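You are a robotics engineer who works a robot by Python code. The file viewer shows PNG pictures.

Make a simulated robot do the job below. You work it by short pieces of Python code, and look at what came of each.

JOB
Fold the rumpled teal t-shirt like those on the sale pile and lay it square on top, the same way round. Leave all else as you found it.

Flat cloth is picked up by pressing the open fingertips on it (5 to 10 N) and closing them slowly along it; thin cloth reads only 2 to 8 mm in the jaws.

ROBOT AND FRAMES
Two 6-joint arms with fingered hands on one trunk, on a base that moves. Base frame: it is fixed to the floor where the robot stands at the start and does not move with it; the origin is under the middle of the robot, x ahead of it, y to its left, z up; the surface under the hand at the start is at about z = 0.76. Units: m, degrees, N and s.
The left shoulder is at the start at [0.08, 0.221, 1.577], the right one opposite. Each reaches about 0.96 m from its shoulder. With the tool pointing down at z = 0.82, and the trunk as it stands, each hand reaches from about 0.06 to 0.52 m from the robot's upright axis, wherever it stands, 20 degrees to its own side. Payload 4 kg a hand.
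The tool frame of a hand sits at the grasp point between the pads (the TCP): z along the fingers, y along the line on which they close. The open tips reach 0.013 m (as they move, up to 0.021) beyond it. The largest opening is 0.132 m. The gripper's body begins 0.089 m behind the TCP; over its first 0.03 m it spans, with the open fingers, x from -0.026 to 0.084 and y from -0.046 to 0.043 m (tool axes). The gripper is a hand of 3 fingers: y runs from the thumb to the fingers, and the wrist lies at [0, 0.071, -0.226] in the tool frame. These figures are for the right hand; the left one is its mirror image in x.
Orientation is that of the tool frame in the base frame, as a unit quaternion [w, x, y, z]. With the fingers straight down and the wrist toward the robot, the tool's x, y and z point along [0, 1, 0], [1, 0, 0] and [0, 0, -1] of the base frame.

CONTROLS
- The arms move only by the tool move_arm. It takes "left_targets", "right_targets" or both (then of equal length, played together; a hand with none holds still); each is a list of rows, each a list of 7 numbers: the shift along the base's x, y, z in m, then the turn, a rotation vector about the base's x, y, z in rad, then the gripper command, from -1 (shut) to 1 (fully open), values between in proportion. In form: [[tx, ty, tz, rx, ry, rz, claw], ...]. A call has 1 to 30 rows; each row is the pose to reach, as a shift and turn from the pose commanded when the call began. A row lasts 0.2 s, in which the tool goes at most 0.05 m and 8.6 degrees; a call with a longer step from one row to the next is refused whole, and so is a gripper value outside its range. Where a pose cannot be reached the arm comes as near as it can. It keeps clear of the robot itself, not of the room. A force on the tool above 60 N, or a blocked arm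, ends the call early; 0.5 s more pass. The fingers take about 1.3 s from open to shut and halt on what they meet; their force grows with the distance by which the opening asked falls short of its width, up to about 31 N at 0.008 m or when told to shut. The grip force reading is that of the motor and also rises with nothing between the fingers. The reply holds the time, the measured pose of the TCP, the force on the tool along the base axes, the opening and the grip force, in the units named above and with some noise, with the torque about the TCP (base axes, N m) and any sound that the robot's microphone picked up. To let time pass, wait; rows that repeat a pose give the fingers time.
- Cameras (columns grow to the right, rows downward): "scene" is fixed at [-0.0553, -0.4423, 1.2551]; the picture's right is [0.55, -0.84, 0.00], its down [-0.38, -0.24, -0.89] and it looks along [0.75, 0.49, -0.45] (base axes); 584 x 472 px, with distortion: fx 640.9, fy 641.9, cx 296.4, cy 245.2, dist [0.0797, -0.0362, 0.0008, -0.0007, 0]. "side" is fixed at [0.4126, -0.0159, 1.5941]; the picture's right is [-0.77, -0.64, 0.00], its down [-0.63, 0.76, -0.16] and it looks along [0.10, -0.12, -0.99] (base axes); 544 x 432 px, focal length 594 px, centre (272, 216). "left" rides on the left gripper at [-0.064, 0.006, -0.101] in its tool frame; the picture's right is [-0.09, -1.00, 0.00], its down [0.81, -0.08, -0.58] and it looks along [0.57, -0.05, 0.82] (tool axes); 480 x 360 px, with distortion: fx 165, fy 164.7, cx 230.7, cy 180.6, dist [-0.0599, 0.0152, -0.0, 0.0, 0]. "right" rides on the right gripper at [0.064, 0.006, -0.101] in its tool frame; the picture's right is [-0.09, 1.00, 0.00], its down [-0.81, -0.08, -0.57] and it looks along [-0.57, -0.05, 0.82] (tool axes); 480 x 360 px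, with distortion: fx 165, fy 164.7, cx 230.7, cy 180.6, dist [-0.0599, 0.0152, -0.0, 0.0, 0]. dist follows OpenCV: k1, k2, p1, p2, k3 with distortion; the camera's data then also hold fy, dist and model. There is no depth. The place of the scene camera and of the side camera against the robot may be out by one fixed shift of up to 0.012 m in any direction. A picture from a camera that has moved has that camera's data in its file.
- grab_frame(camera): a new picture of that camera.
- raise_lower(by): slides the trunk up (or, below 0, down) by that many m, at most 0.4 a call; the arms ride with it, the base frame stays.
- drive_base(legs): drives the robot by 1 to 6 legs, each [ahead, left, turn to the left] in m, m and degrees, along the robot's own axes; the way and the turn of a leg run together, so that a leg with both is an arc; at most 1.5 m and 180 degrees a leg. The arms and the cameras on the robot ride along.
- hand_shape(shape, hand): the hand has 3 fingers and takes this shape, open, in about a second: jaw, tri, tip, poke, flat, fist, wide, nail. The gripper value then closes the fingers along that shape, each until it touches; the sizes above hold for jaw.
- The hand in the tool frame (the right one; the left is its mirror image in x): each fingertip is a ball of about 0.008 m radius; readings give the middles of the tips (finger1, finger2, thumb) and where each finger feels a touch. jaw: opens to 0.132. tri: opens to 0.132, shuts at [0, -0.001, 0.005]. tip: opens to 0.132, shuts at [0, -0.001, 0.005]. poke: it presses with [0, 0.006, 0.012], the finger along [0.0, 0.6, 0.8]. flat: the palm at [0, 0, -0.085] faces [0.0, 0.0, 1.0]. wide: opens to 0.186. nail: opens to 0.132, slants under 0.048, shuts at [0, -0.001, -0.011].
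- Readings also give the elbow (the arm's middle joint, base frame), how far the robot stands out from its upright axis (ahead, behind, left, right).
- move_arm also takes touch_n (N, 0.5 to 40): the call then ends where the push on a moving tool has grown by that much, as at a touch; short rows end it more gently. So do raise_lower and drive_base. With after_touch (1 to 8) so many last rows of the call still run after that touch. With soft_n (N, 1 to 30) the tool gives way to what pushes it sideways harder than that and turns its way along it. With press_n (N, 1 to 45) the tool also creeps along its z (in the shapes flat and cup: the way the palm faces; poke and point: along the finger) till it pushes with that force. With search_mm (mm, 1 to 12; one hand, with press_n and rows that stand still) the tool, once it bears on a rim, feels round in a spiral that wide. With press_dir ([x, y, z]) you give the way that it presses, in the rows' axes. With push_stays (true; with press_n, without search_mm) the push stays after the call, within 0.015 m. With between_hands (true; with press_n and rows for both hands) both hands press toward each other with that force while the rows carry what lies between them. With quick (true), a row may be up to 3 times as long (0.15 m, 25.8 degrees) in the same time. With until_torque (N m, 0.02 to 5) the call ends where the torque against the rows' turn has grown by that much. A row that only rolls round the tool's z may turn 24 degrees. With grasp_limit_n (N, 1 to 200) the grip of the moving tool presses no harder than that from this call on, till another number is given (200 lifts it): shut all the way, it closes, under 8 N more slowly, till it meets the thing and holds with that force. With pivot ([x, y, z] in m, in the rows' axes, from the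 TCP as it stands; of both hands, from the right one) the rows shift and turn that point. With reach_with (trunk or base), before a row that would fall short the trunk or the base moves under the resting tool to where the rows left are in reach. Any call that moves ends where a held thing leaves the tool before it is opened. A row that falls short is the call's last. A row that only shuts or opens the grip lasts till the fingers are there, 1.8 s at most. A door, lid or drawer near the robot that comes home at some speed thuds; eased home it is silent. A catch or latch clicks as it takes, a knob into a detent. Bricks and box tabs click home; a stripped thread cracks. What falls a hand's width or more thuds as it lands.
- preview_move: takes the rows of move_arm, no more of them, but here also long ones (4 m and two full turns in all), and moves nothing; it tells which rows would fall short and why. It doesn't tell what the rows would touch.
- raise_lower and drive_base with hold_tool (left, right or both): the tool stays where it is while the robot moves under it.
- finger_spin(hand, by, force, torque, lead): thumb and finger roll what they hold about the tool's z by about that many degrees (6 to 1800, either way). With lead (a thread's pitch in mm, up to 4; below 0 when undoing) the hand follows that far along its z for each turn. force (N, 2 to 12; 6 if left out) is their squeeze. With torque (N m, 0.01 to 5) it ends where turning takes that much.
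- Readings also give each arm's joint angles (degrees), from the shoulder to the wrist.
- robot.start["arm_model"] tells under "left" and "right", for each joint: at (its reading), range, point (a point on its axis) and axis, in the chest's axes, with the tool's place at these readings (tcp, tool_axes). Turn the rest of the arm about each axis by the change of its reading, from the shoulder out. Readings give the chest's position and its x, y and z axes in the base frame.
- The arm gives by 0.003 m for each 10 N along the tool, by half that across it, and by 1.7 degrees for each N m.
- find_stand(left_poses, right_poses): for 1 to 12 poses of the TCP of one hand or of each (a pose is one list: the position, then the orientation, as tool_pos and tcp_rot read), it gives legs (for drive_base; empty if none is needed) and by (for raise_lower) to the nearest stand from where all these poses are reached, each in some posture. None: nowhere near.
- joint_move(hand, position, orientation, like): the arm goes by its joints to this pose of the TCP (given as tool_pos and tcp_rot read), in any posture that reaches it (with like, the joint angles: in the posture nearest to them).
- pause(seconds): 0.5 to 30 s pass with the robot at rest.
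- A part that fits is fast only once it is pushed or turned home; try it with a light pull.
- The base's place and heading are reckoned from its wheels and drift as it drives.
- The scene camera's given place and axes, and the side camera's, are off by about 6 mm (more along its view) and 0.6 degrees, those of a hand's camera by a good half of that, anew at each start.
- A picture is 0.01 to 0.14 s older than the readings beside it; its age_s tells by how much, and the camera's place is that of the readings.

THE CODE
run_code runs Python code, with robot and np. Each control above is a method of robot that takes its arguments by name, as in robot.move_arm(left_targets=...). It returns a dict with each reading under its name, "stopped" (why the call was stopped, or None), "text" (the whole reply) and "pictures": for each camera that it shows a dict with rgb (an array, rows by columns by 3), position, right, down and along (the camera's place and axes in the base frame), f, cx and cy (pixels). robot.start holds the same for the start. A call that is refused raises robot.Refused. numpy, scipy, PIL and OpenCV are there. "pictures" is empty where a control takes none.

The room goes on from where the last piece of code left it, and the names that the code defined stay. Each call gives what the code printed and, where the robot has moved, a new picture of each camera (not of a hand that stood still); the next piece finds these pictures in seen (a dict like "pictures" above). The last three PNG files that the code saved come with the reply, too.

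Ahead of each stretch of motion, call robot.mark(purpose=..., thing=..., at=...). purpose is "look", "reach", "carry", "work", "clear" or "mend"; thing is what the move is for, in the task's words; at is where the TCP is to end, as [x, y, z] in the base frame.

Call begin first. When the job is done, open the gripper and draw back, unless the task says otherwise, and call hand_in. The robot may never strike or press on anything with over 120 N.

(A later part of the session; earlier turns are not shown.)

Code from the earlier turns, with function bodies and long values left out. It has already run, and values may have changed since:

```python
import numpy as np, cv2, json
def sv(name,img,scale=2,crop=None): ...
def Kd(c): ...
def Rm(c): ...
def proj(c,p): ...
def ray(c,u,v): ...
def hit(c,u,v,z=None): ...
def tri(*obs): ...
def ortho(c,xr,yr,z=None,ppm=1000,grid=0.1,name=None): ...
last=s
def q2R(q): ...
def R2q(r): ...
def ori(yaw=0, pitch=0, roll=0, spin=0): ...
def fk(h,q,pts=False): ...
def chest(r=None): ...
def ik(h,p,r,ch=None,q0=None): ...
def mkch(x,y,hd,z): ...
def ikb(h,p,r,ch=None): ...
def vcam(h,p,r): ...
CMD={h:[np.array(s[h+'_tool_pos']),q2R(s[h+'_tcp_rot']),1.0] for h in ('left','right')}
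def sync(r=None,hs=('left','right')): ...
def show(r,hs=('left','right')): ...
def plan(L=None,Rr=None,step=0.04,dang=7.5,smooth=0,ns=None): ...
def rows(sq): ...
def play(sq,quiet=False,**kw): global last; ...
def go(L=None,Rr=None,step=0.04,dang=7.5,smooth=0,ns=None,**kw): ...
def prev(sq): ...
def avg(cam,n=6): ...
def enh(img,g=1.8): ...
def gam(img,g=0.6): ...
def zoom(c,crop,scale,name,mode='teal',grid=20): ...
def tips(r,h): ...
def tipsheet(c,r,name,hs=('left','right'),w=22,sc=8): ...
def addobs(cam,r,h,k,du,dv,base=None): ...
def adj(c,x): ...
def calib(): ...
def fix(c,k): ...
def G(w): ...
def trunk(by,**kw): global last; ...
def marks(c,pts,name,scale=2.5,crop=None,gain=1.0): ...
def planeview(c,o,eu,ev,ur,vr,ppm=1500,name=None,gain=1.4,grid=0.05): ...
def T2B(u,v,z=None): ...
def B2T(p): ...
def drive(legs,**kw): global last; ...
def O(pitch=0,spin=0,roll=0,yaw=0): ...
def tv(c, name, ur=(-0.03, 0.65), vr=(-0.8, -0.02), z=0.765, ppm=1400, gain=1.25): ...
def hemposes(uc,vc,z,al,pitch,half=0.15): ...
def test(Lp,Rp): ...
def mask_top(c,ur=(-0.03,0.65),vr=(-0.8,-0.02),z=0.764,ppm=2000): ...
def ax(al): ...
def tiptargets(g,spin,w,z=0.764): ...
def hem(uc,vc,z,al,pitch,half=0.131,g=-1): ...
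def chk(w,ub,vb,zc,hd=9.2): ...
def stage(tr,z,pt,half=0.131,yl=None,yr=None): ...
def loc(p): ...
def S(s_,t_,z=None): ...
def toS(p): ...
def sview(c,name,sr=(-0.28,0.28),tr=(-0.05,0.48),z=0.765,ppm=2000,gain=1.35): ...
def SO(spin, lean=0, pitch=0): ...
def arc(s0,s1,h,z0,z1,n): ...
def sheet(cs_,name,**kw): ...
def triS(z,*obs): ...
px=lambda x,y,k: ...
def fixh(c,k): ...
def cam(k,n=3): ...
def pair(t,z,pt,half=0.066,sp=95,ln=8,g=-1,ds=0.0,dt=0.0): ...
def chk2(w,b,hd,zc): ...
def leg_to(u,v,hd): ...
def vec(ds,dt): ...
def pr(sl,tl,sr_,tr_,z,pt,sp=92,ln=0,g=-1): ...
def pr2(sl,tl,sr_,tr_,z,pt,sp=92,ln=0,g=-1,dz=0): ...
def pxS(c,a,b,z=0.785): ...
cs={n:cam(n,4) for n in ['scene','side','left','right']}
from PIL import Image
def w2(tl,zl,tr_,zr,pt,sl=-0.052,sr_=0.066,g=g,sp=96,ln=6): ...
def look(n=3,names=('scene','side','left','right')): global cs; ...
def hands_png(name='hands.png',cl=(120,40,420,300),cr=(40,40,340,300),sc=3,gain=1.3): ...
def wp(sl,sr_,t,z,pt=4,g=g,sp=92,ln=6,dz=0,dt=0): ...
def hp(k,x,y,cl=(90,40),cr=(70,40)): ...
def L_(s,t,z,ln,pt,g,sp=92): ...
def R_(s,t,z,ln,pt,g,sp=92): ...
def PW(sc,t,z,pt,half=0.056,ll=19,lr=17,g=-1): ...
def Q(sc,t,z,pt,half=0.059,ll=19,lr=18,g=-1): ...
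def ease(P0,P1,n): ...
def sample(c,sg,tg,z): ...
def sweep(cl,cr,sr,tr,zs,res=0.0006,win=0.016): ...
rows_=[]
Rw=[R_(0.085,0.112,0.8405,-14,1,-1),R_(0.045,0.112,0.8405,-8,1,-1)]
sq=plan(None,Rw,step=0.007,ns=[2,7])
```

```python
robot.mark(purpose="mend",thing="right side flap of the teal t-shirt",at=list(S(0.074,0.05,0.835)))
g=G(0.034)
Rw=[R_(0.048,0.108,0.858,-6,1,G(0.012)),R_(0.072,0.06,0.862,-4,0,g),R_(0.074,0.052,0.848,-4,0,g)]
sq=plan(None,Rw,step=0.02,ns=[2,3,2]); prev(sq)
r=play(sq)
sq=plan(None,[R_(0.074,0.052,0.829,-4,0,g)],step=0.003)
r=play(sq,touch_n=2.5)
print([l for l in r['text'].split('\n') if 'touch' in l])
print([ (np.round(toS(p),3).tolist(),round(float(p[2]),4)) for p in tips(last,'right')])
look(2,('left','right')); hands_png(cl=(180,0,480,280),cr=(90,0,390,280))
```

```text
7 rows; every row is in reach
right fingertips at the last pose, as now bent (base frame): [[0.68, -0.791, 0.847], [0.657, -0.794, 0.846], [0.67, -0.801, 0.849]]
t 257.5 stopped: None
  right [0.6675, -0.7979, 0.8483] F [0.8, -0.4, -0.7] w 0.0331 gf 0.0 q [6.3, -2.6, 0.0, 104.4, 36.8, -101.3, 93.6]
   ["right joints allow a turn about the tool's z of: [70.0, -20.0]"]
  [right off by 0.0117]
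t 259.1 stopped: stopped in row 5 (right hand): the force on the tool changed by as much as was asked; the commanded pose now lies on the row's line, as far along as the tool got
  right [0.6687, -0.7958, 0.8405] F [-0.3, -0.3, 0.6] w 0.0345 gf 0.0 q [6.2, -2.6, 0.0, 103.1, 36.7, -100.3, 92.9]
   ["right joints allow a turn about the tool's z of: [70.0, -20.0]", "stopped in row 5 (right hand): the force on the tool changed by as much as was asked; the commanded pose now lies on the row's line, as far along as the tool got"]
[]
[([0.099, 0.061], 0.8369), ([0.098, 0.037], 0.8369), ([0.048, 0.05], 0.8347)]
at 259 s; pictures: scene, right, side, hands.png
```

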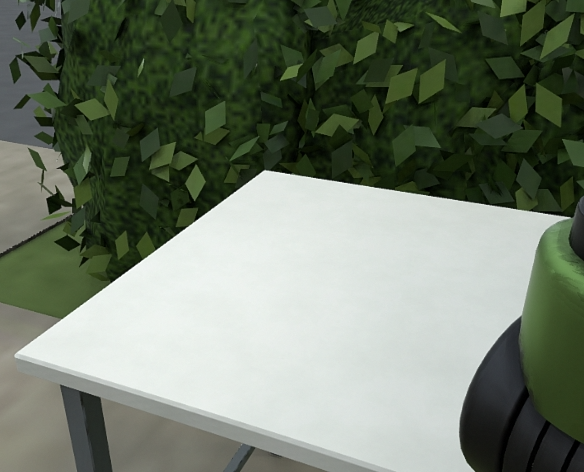

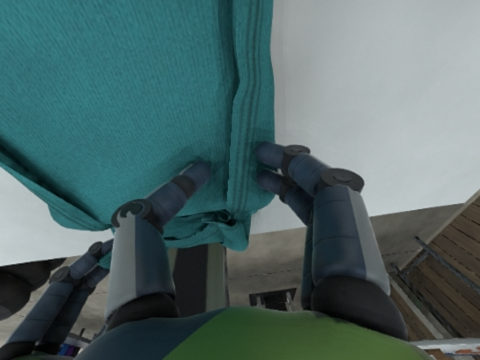

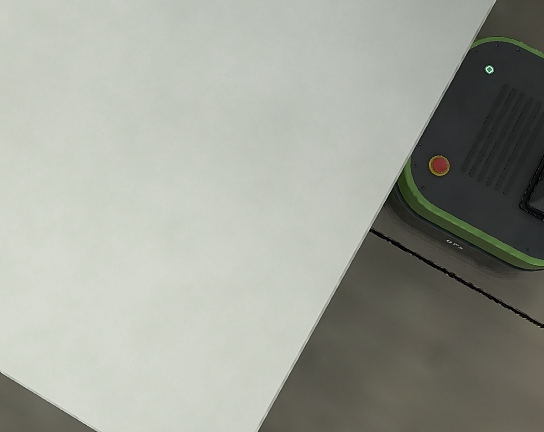

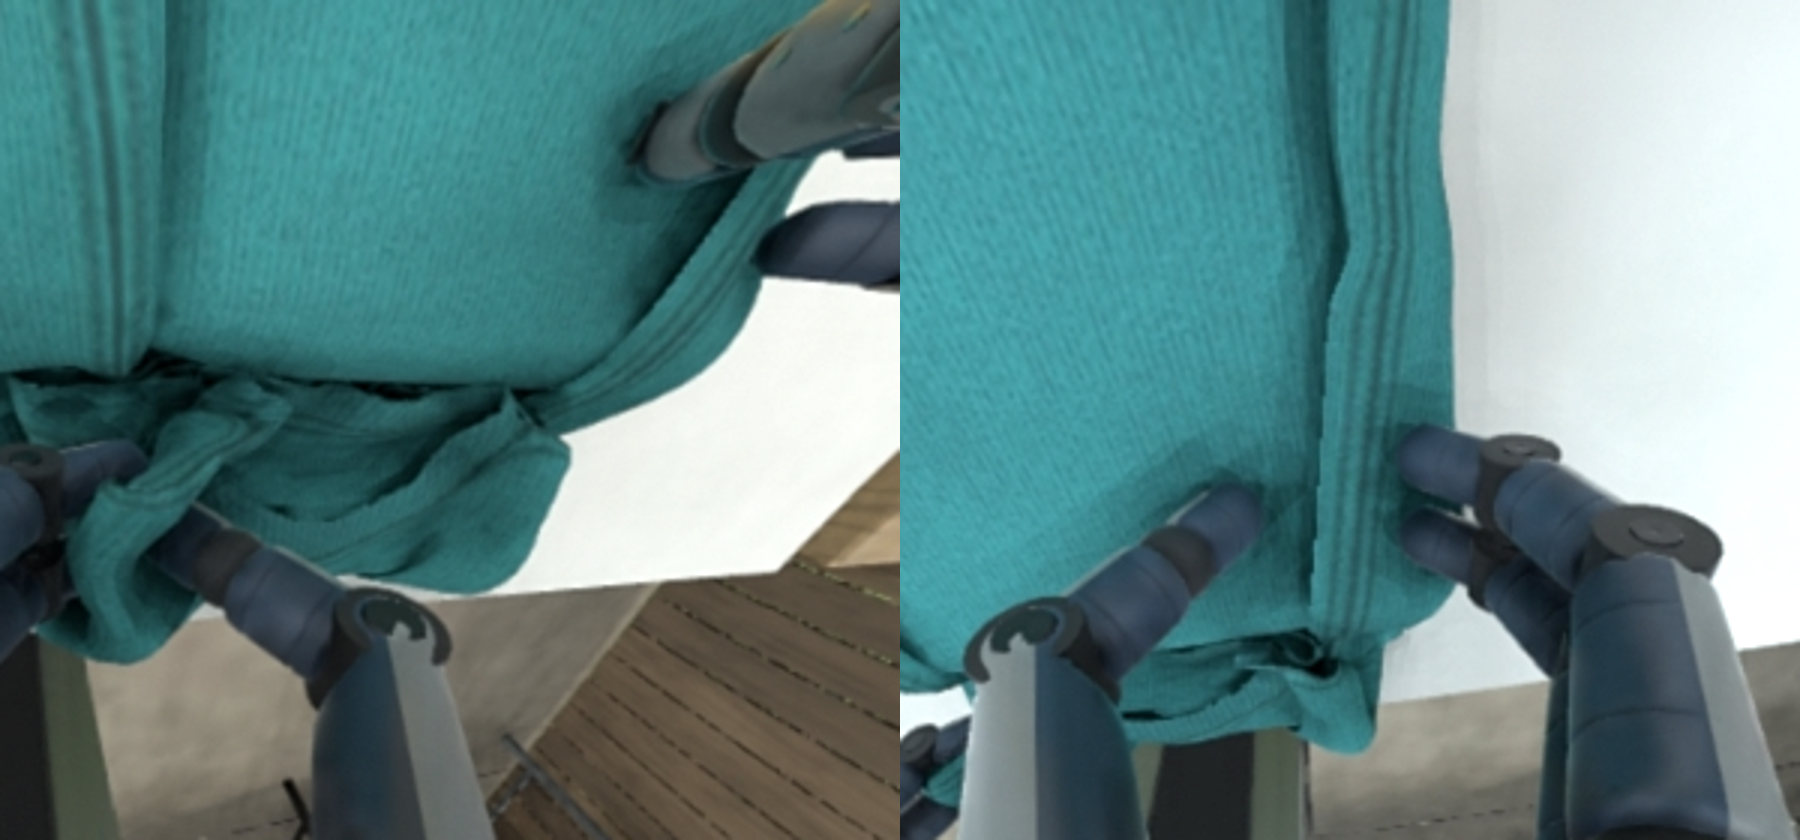

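```python
print(toS(CMD['right'][0]),CMD['right'][0][2])
z0=CMD['right'][0][2]
Rw=[R_(0.074,0.051,z0,-3,0,G(0.018)),R_(0.074,0.051,z0-0.0005,-2,0,G(0.004)),R_(0.074,0.051,z0-0.0005,-2,0,-1),R_(0.074,0.051,z0-0.0005,-2,0,-1)]
sq=plan(None,Rw,ns=[3,3,1,2])
r=play(sq)
print([ (np.round(toS(p),3).tolist(),round(float(p[2]),4)) for p in tips(last,'right')])
look(2,('left','right')); hands_png(cl=(180,0,480,280),cr=(90,0,390,280))
```

```text
[0.0735598  0.04972565] 0.8405
t 261.2 stopped: None
  right [0.6701, -0.7971, 0.8408] F [-0.2, 0.4, 0.6] w 0.0094 gf 31.4 q [7.3, -2.0, 0.0, 102.1, 38.6, -101.0, 92.3]
   ["right joints allow a turn about the tool's z of: [70.0, -20.0]"]
[([0.083, 0.062], 0.8382), ([0.083, 0.039], 0.838), ([0.072, 0.051], 0.842)]
at 261 s; pictures: scene, right, side, hands.png
```

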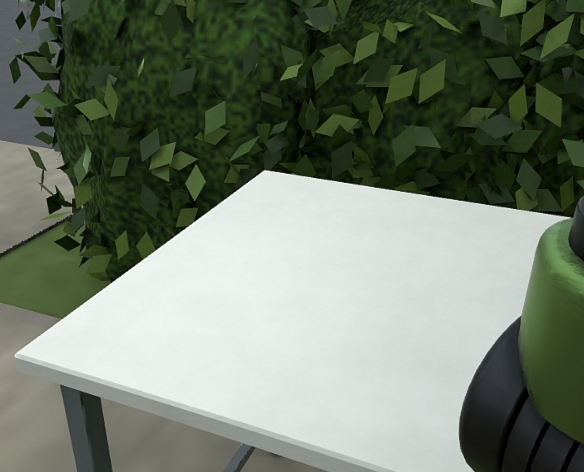

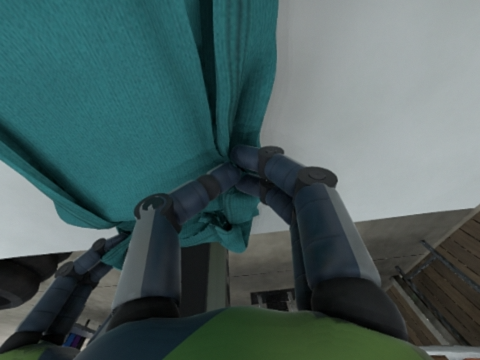

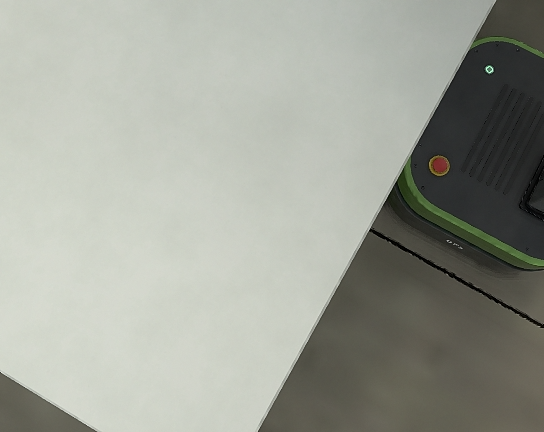

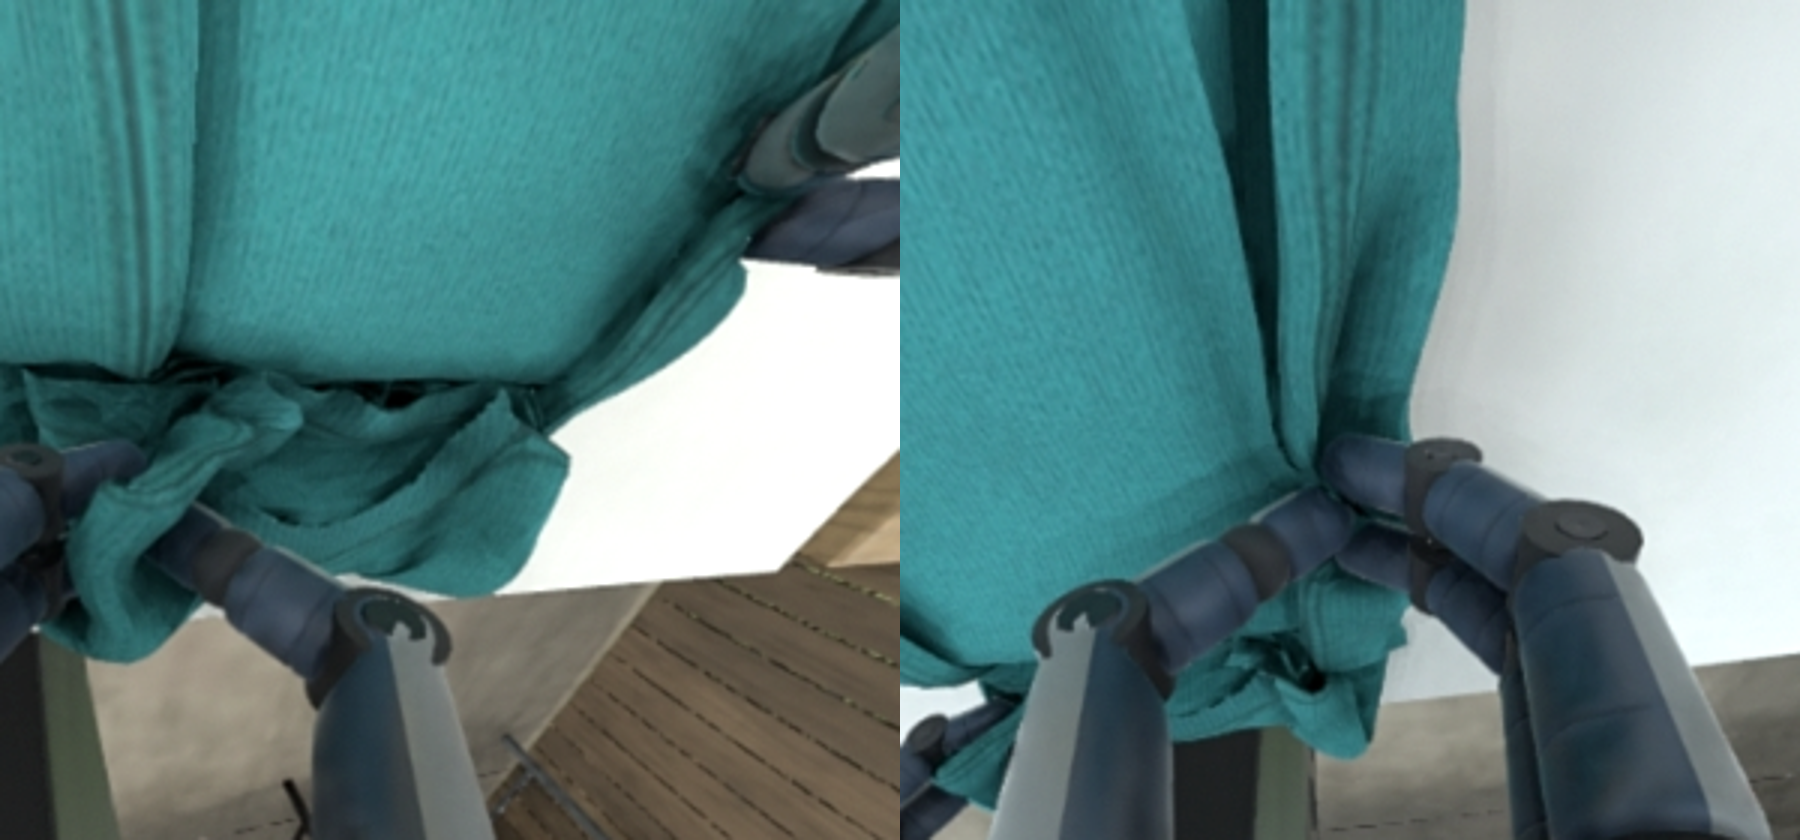

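```python
Rw=[R_(0.068,0.052,0.853,0,1,-1),R_(0.05,0.053,0.856,4,2,-1),R_(0.033,0.054,0.849,8,3,-1)]
sq=plan(None,Rw,step=0.008,smooth=1); prev(sq)
r=play(sq)
look(2,('left','right')); hands_png(cl=(150,0,450,280),cr=(90,0,390,280))
sheet([cs['left'],cs['right']],'a.png',sr=(-0.15,0.15),tr=(-0.06,0.17),z=0.833,ppm=2800,gain=1.3)
```

```text
8 rows; every row is in reach
right fingertips at the last pose, as now bent (base frame): [[0.679, -0.76, 0.846], [0.655, -0.765, 0.845], [0.665, -0.752, 0.851]]
t 263.5 stopped: None
  right [0.6642, -0.7573, 0.8476] F [-0.2, 0.2, -0.1] w 0.0077 gf 30.3 q [7.3, -3.3, 0.0, 102.3, 48.8, -98.2, 91.5]
   ["right joints allow a turn about the tool's z of: [70.0, -30.0]"]
at 264 s; pictures: scene, right, side, hands.png, a.png
```

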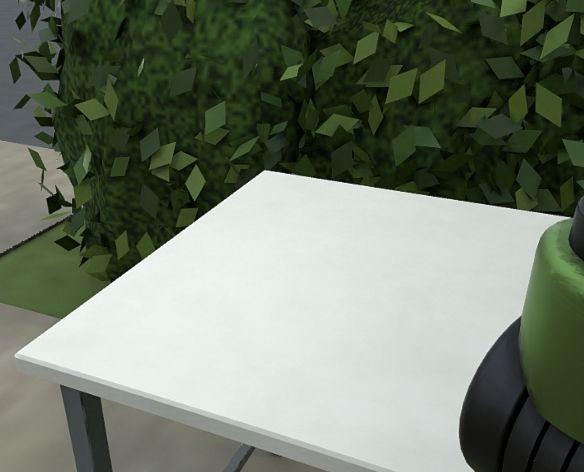

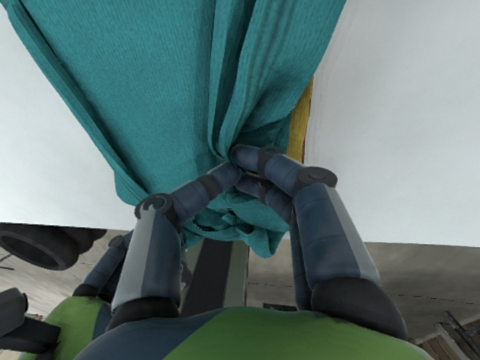

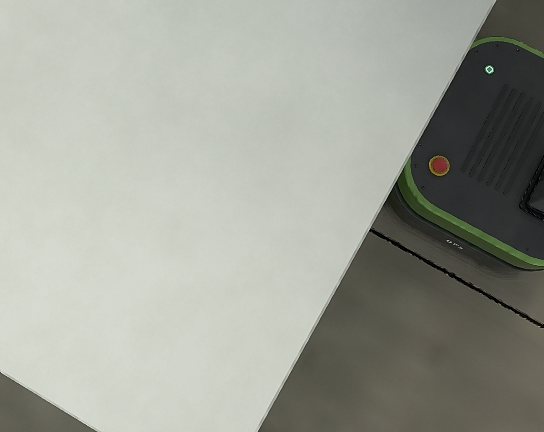

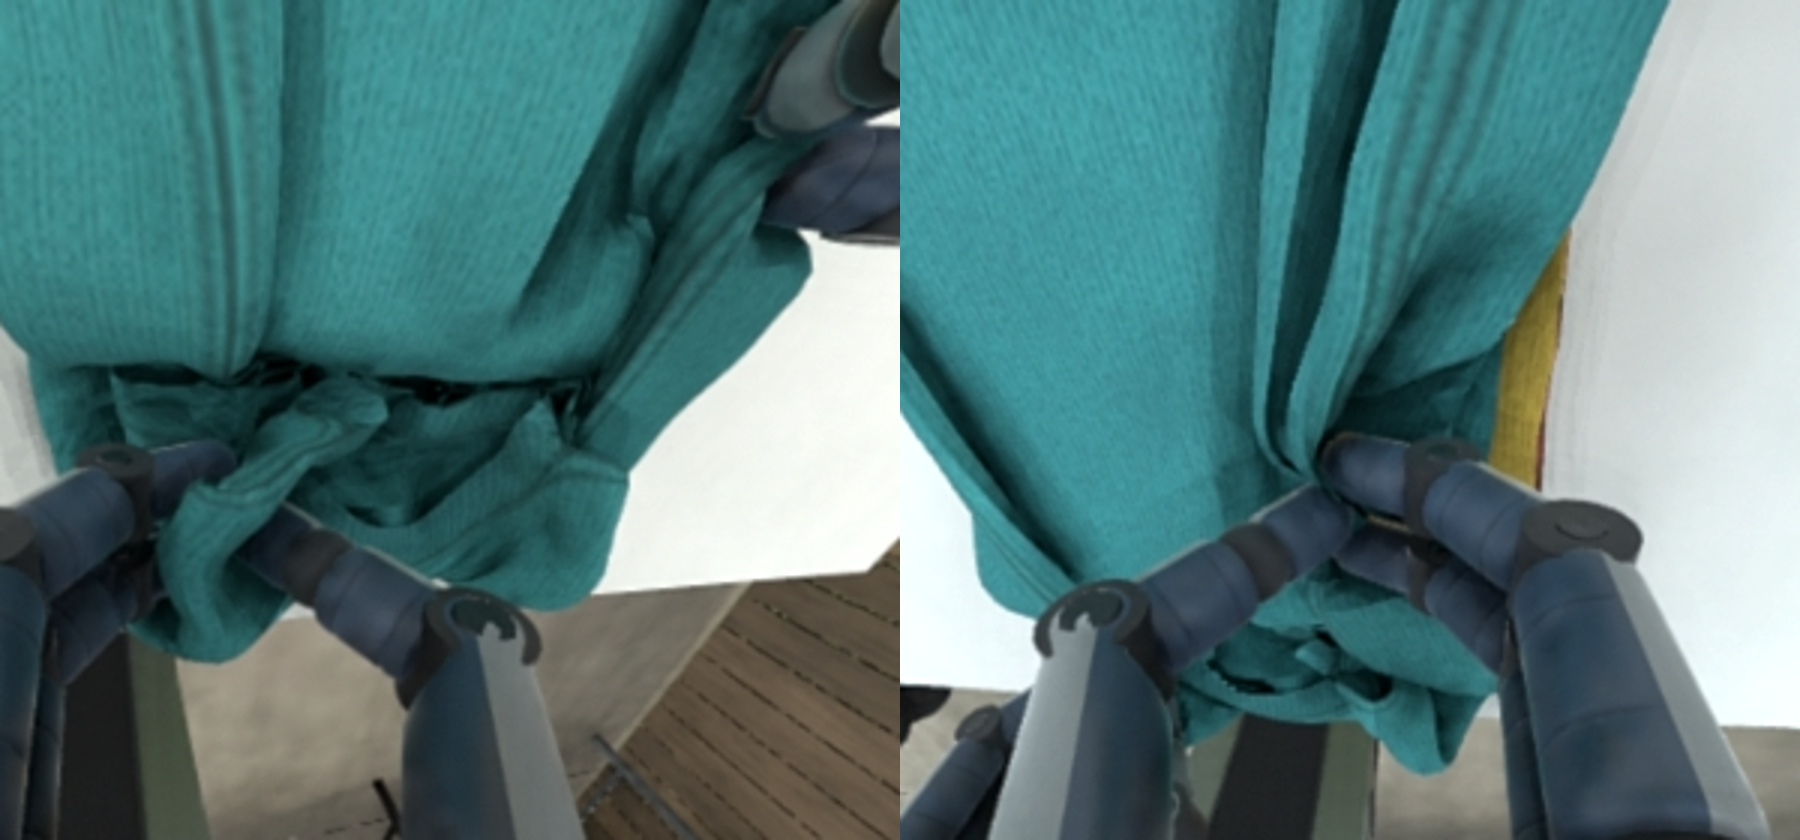

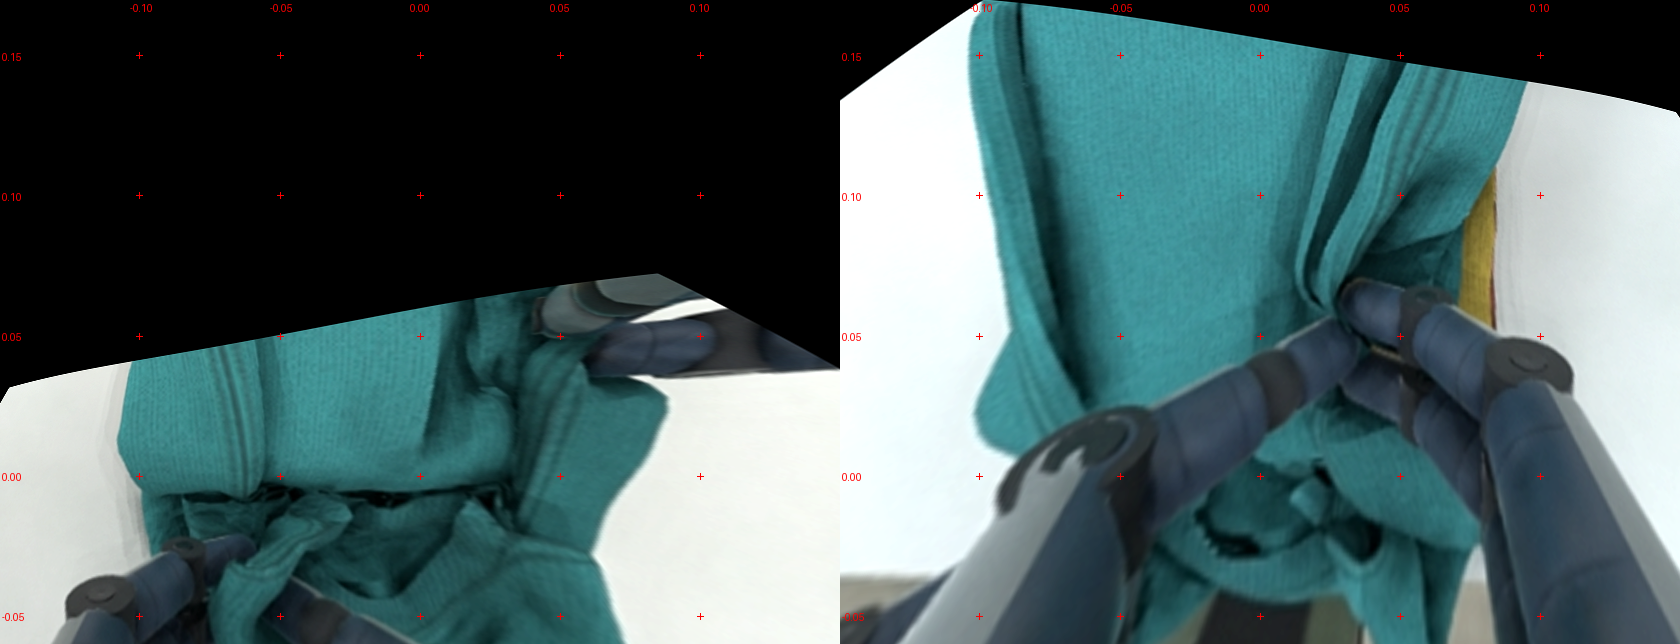

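```python
g=G(0.02)
Rw=[R_(0.035,0.054,0.849,6,3,g),R_(0.036,0.056,0.875,4,3,g),R_(0.045,0.11,0.895,0,3,G(0.03))]
sq=plan(None,Rw,step=0.02,ns=[3,2,3]); prev(sq)
r=play(sq)
look(2,('left','right')); hands_png(cl=(150,0,450,280),cr=(90,0,390,280))
sheet([cs['left'],cs['right']],'a.png',sr=(-0.15,0.15),tr=(-0.06,0.24),z=0.833,ppm=2800,gain=1.3)
```

```text
8 rows; every row is in reach
right fingertips at the last pose, as now bent (base frame): [[0.736, -0.762, 0.893], [0.713, -0.767, 0.892], [0.722, -0.753, 0.896]]
t 265.8 stopped: None
  right [0.7227, -0.7567, 0.8944] F [-0.8, 0.2, -0.5] w 0.0296 gf 0.1 q [3.6, 6.1, 0.0, 101.3, 41.5, -102.2, 98.7]
   ["right joints allow a turn about the tool's z of: [70.0, -20.0]"]
at 266 s; pictures: scene, right, side, hands.png, a.png
```

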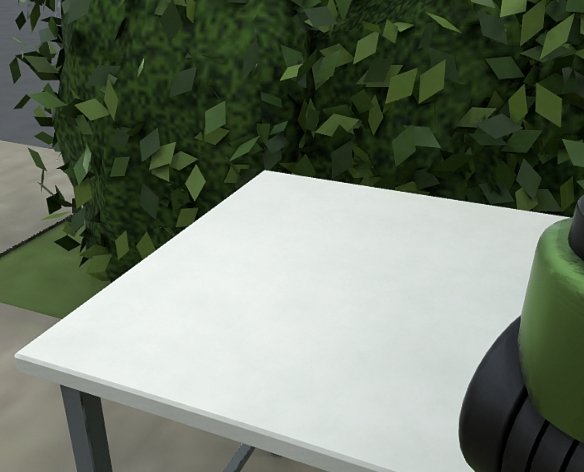

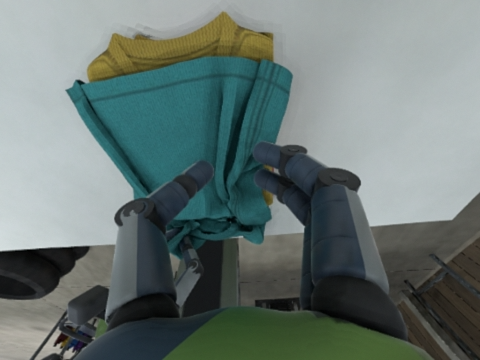

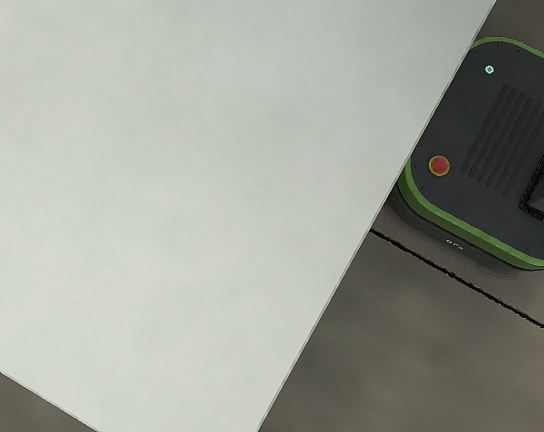

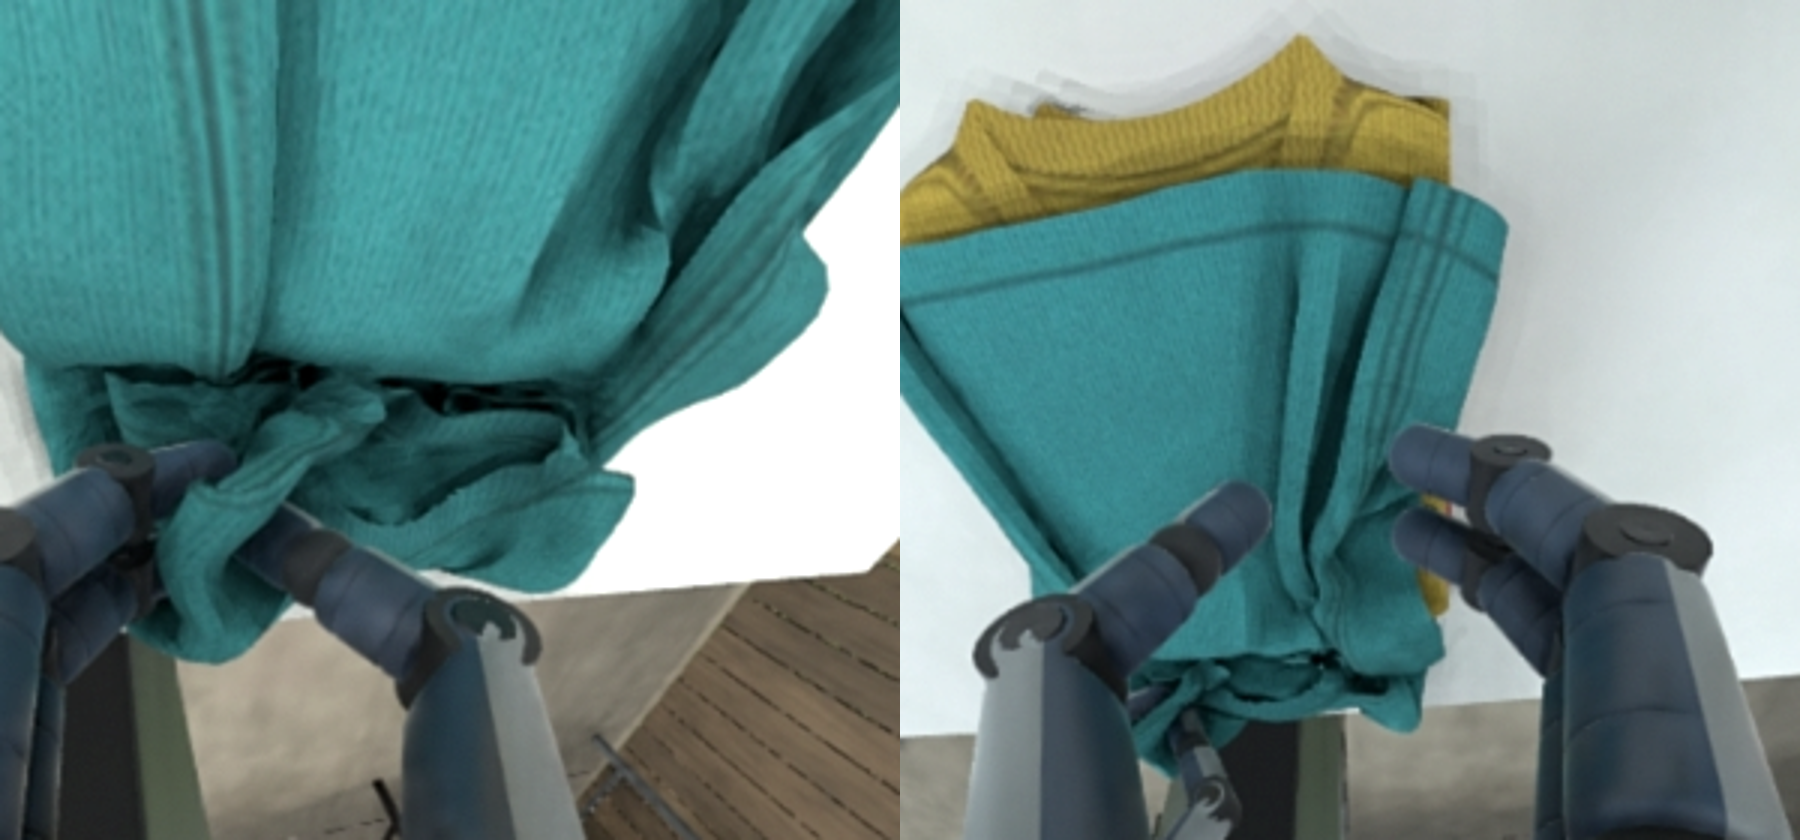

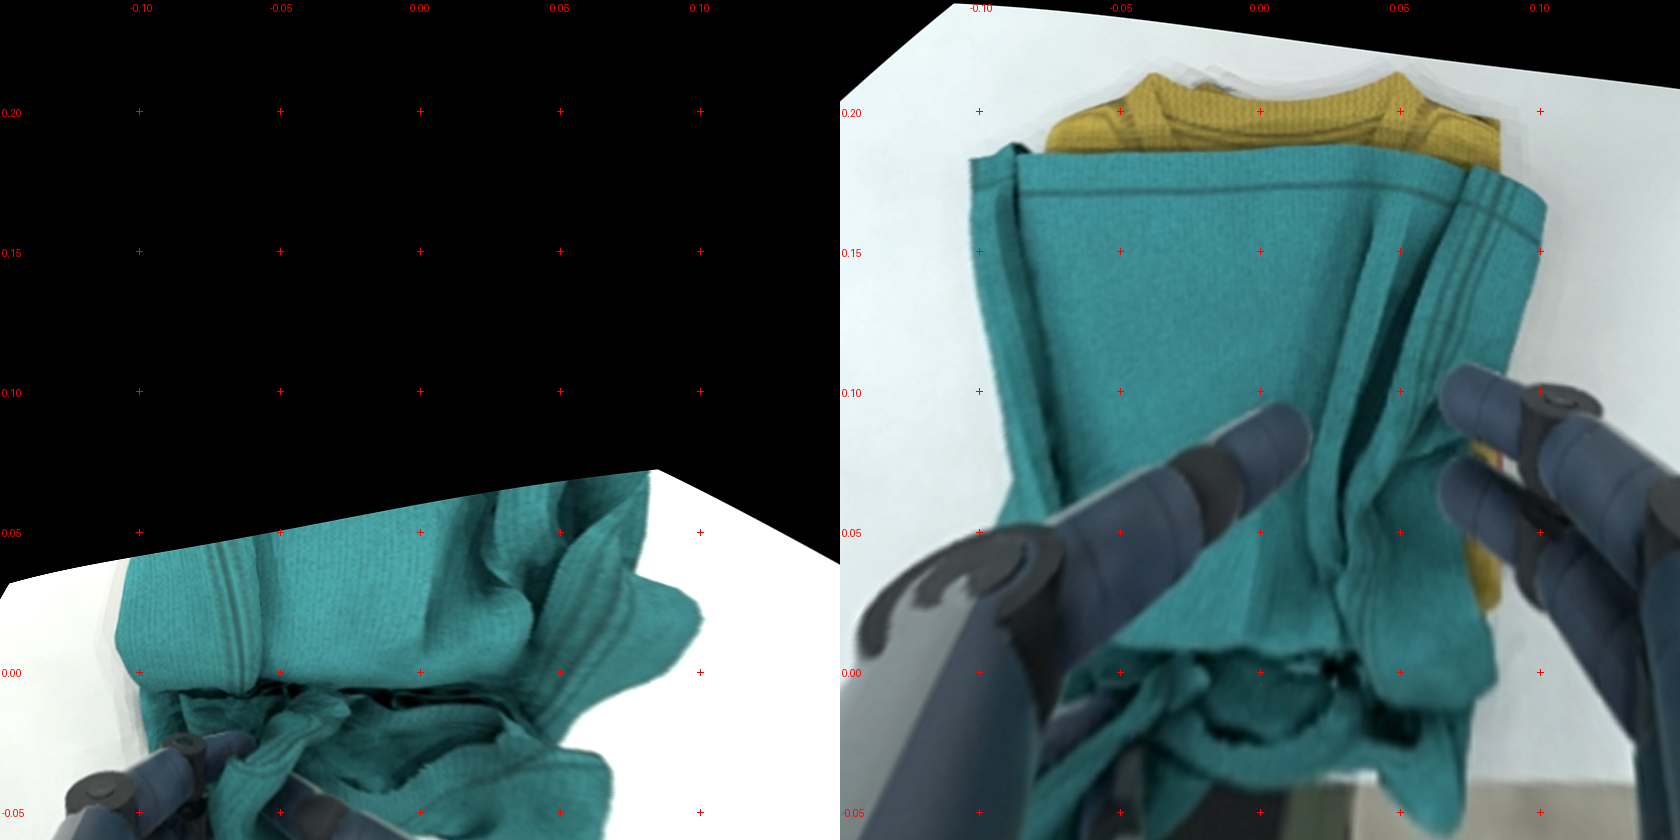

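```python
robot.mark(purpose="mend",thing="right hem corner of the teal t-shirt",at=list(S(0.08,0.15,0.841)))
g=G(0.033)
Rw=[R_(0.078,0.148,0.868,3,1,g),R_(0.080,0.15,0.841,5,0,g),R_(0.080,0.15,0.841,5,0,g)]
sq=plan(None,Rw,step=0.014,ns=[3,3,1]); prev(sq)
r=play(sq)
print([ (np.round(toS(p),3).tolist(),round(float(p[2]),4)) for p in tips(last,'right')])
look(2,('right',))
marks(cs['right'],[],'a.png',scale=4,crop=(120,20,360,260),gain=1.5)
```

```text
9 rows; every row is in reach
right fingertips at the last pose, as now bent (base frame): [[0.784, -0.804, 0.834], [0.76, -0.808, 0.834], [0.765, -0.76, 0.839]]
t 267.9 stopped: None
  right [0.7688, -0.785, 0.8394] F [-0.2, 0.2, 0.0] w 0.0319 gf 0.1 q [9.8, 13.9, 0.0, 81.2, 45.0, -99.2, 88.4]
   ["right joints allow a turn about the tool's z of: [80.0, -30.0]"]
[([0.106, 0.161], 0.8312), ([0.103, 0.138], 0.833), ([0.054, 0.151], 0.8378)]
at 268 s; pictures: scene, right, side, a.png
```

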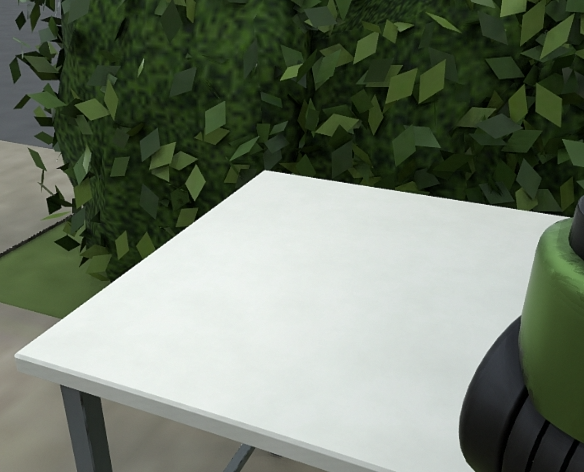

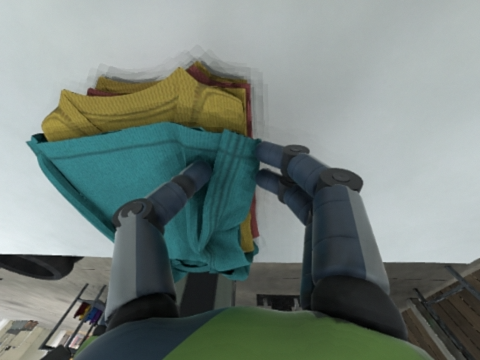

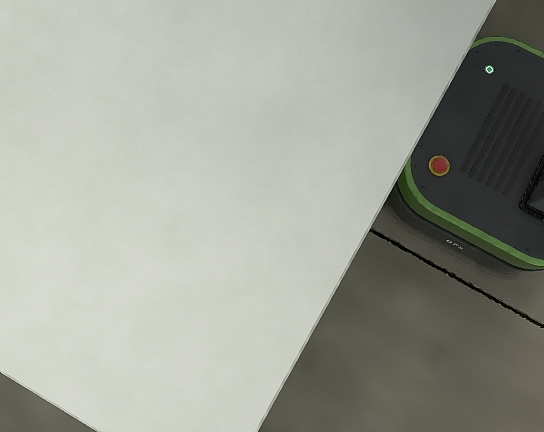

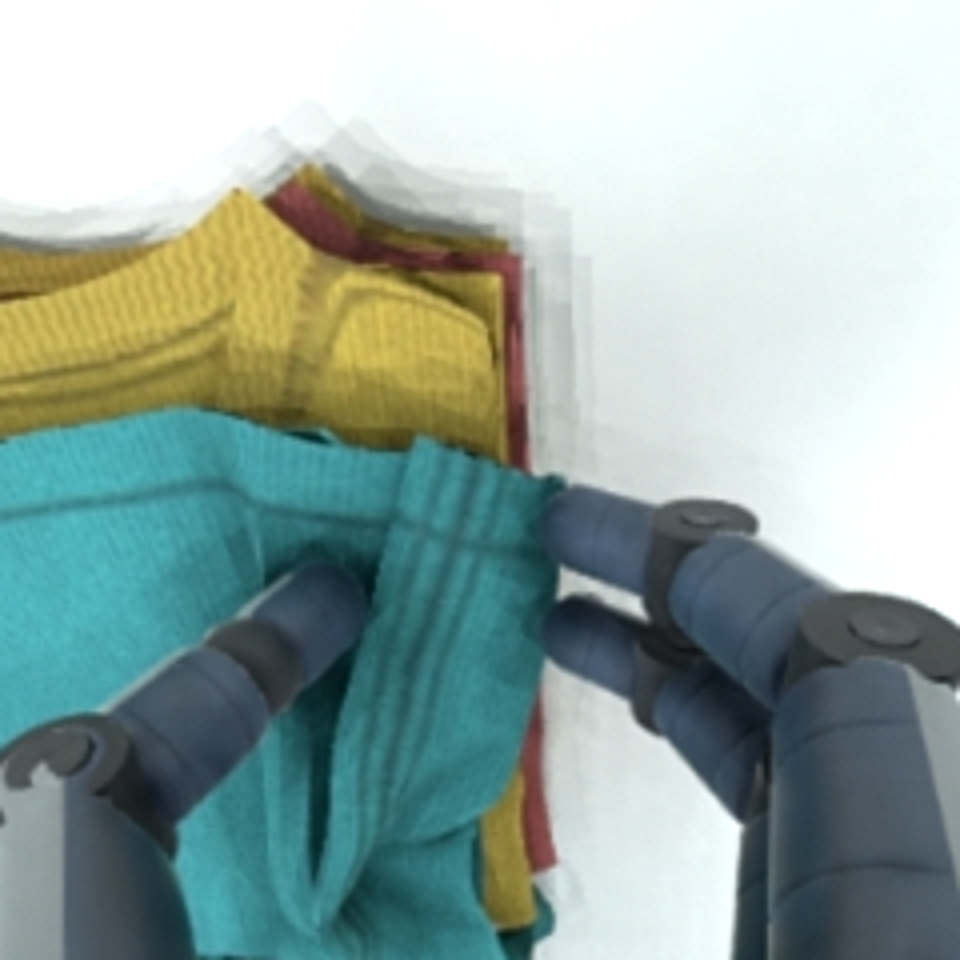

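```python
Rw=[R_(0.0755,0.151,0.8435,3,0,G(0.024)),R_(0.070,0.153,0.845,2,0,G(0.013)),R_(0.064,0.155,0.845,2,0,G(0.002)),R_(0.062,0.156,0.845,2,0,-1),R_(0.056,0.159,0.846,4,0,-1)]
sq=plan(None,Rw,ns=[2,2,2,1,3])
r=play(sq)
print([ (np.round(toS(p),3).tolist(),round(float(p[2]),4)) for p in tips(last,'right')])
look(2,('right',))
marks(cs['right'],[],'a.png',scale=4,crop=(120,20,360,260),gain=1.5)
```

```text
t 270.2 stopped: None
  right [0.7711, -0.7585, 0.8455] F [-0.7, 0.1, -0.3] w 0.0117 gf 30.4 q [6.3, 14.6, 0.0, 81.3, 44.3, -97.3, 91.2]
   ["right joints allow a turn about the tool's z of: [80.0, -30.0]"]
[([0.064, 0.169], 0.8419), ([0.064, 0.145], 0.8419), ([0.051, 0.157], 0.847)]
at 270 s; pictures: scene, right, side, a.png
```

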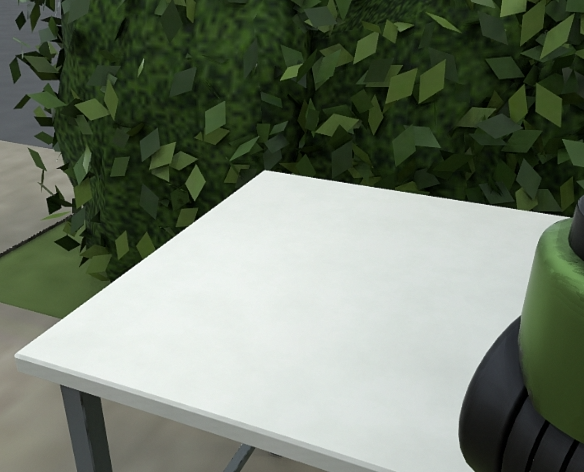

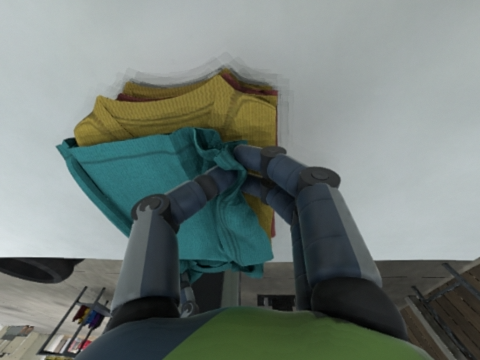

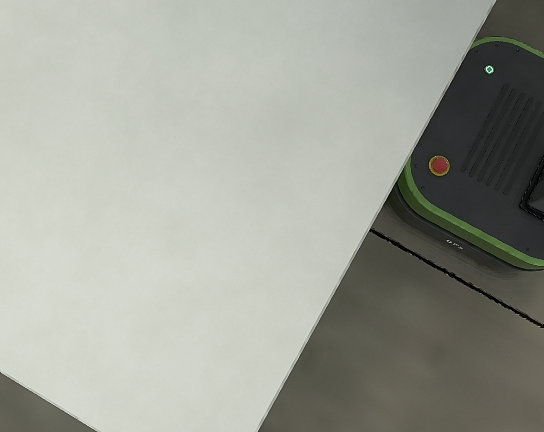

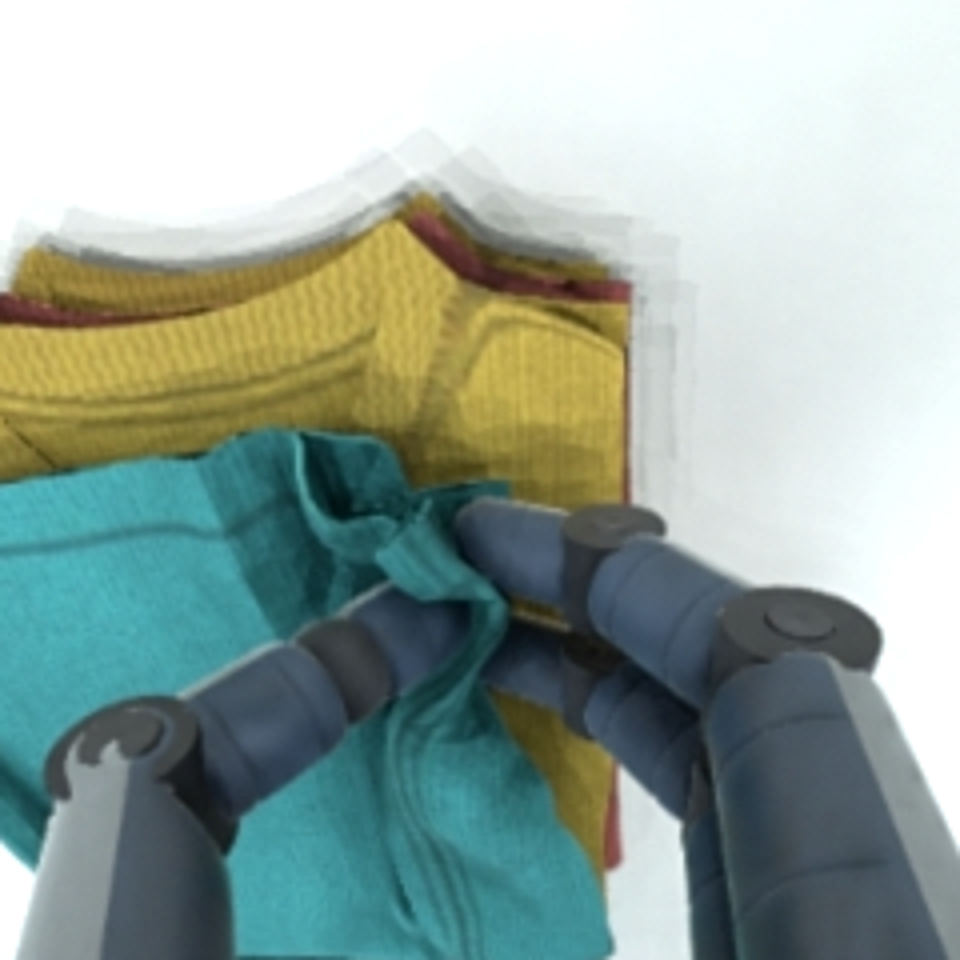

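```python
g=G(0.018)
Rw=[R_(0.076,0.166,0.845,4,1,-1),R_(0.078,0.166,0.845,4,1,g),R_(0.074,0.164,0.872,3,1,g),R_(0.05,0.135,0.90,0,2,G(0.03))]
sq=plan(None,Rw,step=0.02,ns=[4,3,2,3]); prev(sq)
r=play(sq)
look(2,('left','right')); hands_png(cl=(150,0,450,280),cr=(70,0,370,280))
sheet([cs['left'],cs['right']],'a.png',sr=(-0.15,0.15),tr=(-0.06,0.24),z=0.833,ppm=2800,gain=1.3)
```

```text
12 rows; every row is in reach
right fingertips at the last pose, as now bent (base frame): [[0.762, -0.763, 0.897], [0.738, -0.767, 0.897], [0.748, -0.752, 0.901]]
t 273.4 stopped: None
  right [0.748, -0.756, 0.9002] F [0.1, -0.5, 0.3] w 0.0282 gf 0.1 q [4.1, 10.4, 0.0, 97.0, 41.3, -102.9, 98.6]
   ["right joints allow a turn about the tool's z of: [70.0, -20.0]"]
at 273 s; pictures: scene, right, side, hands.png, a.png
```

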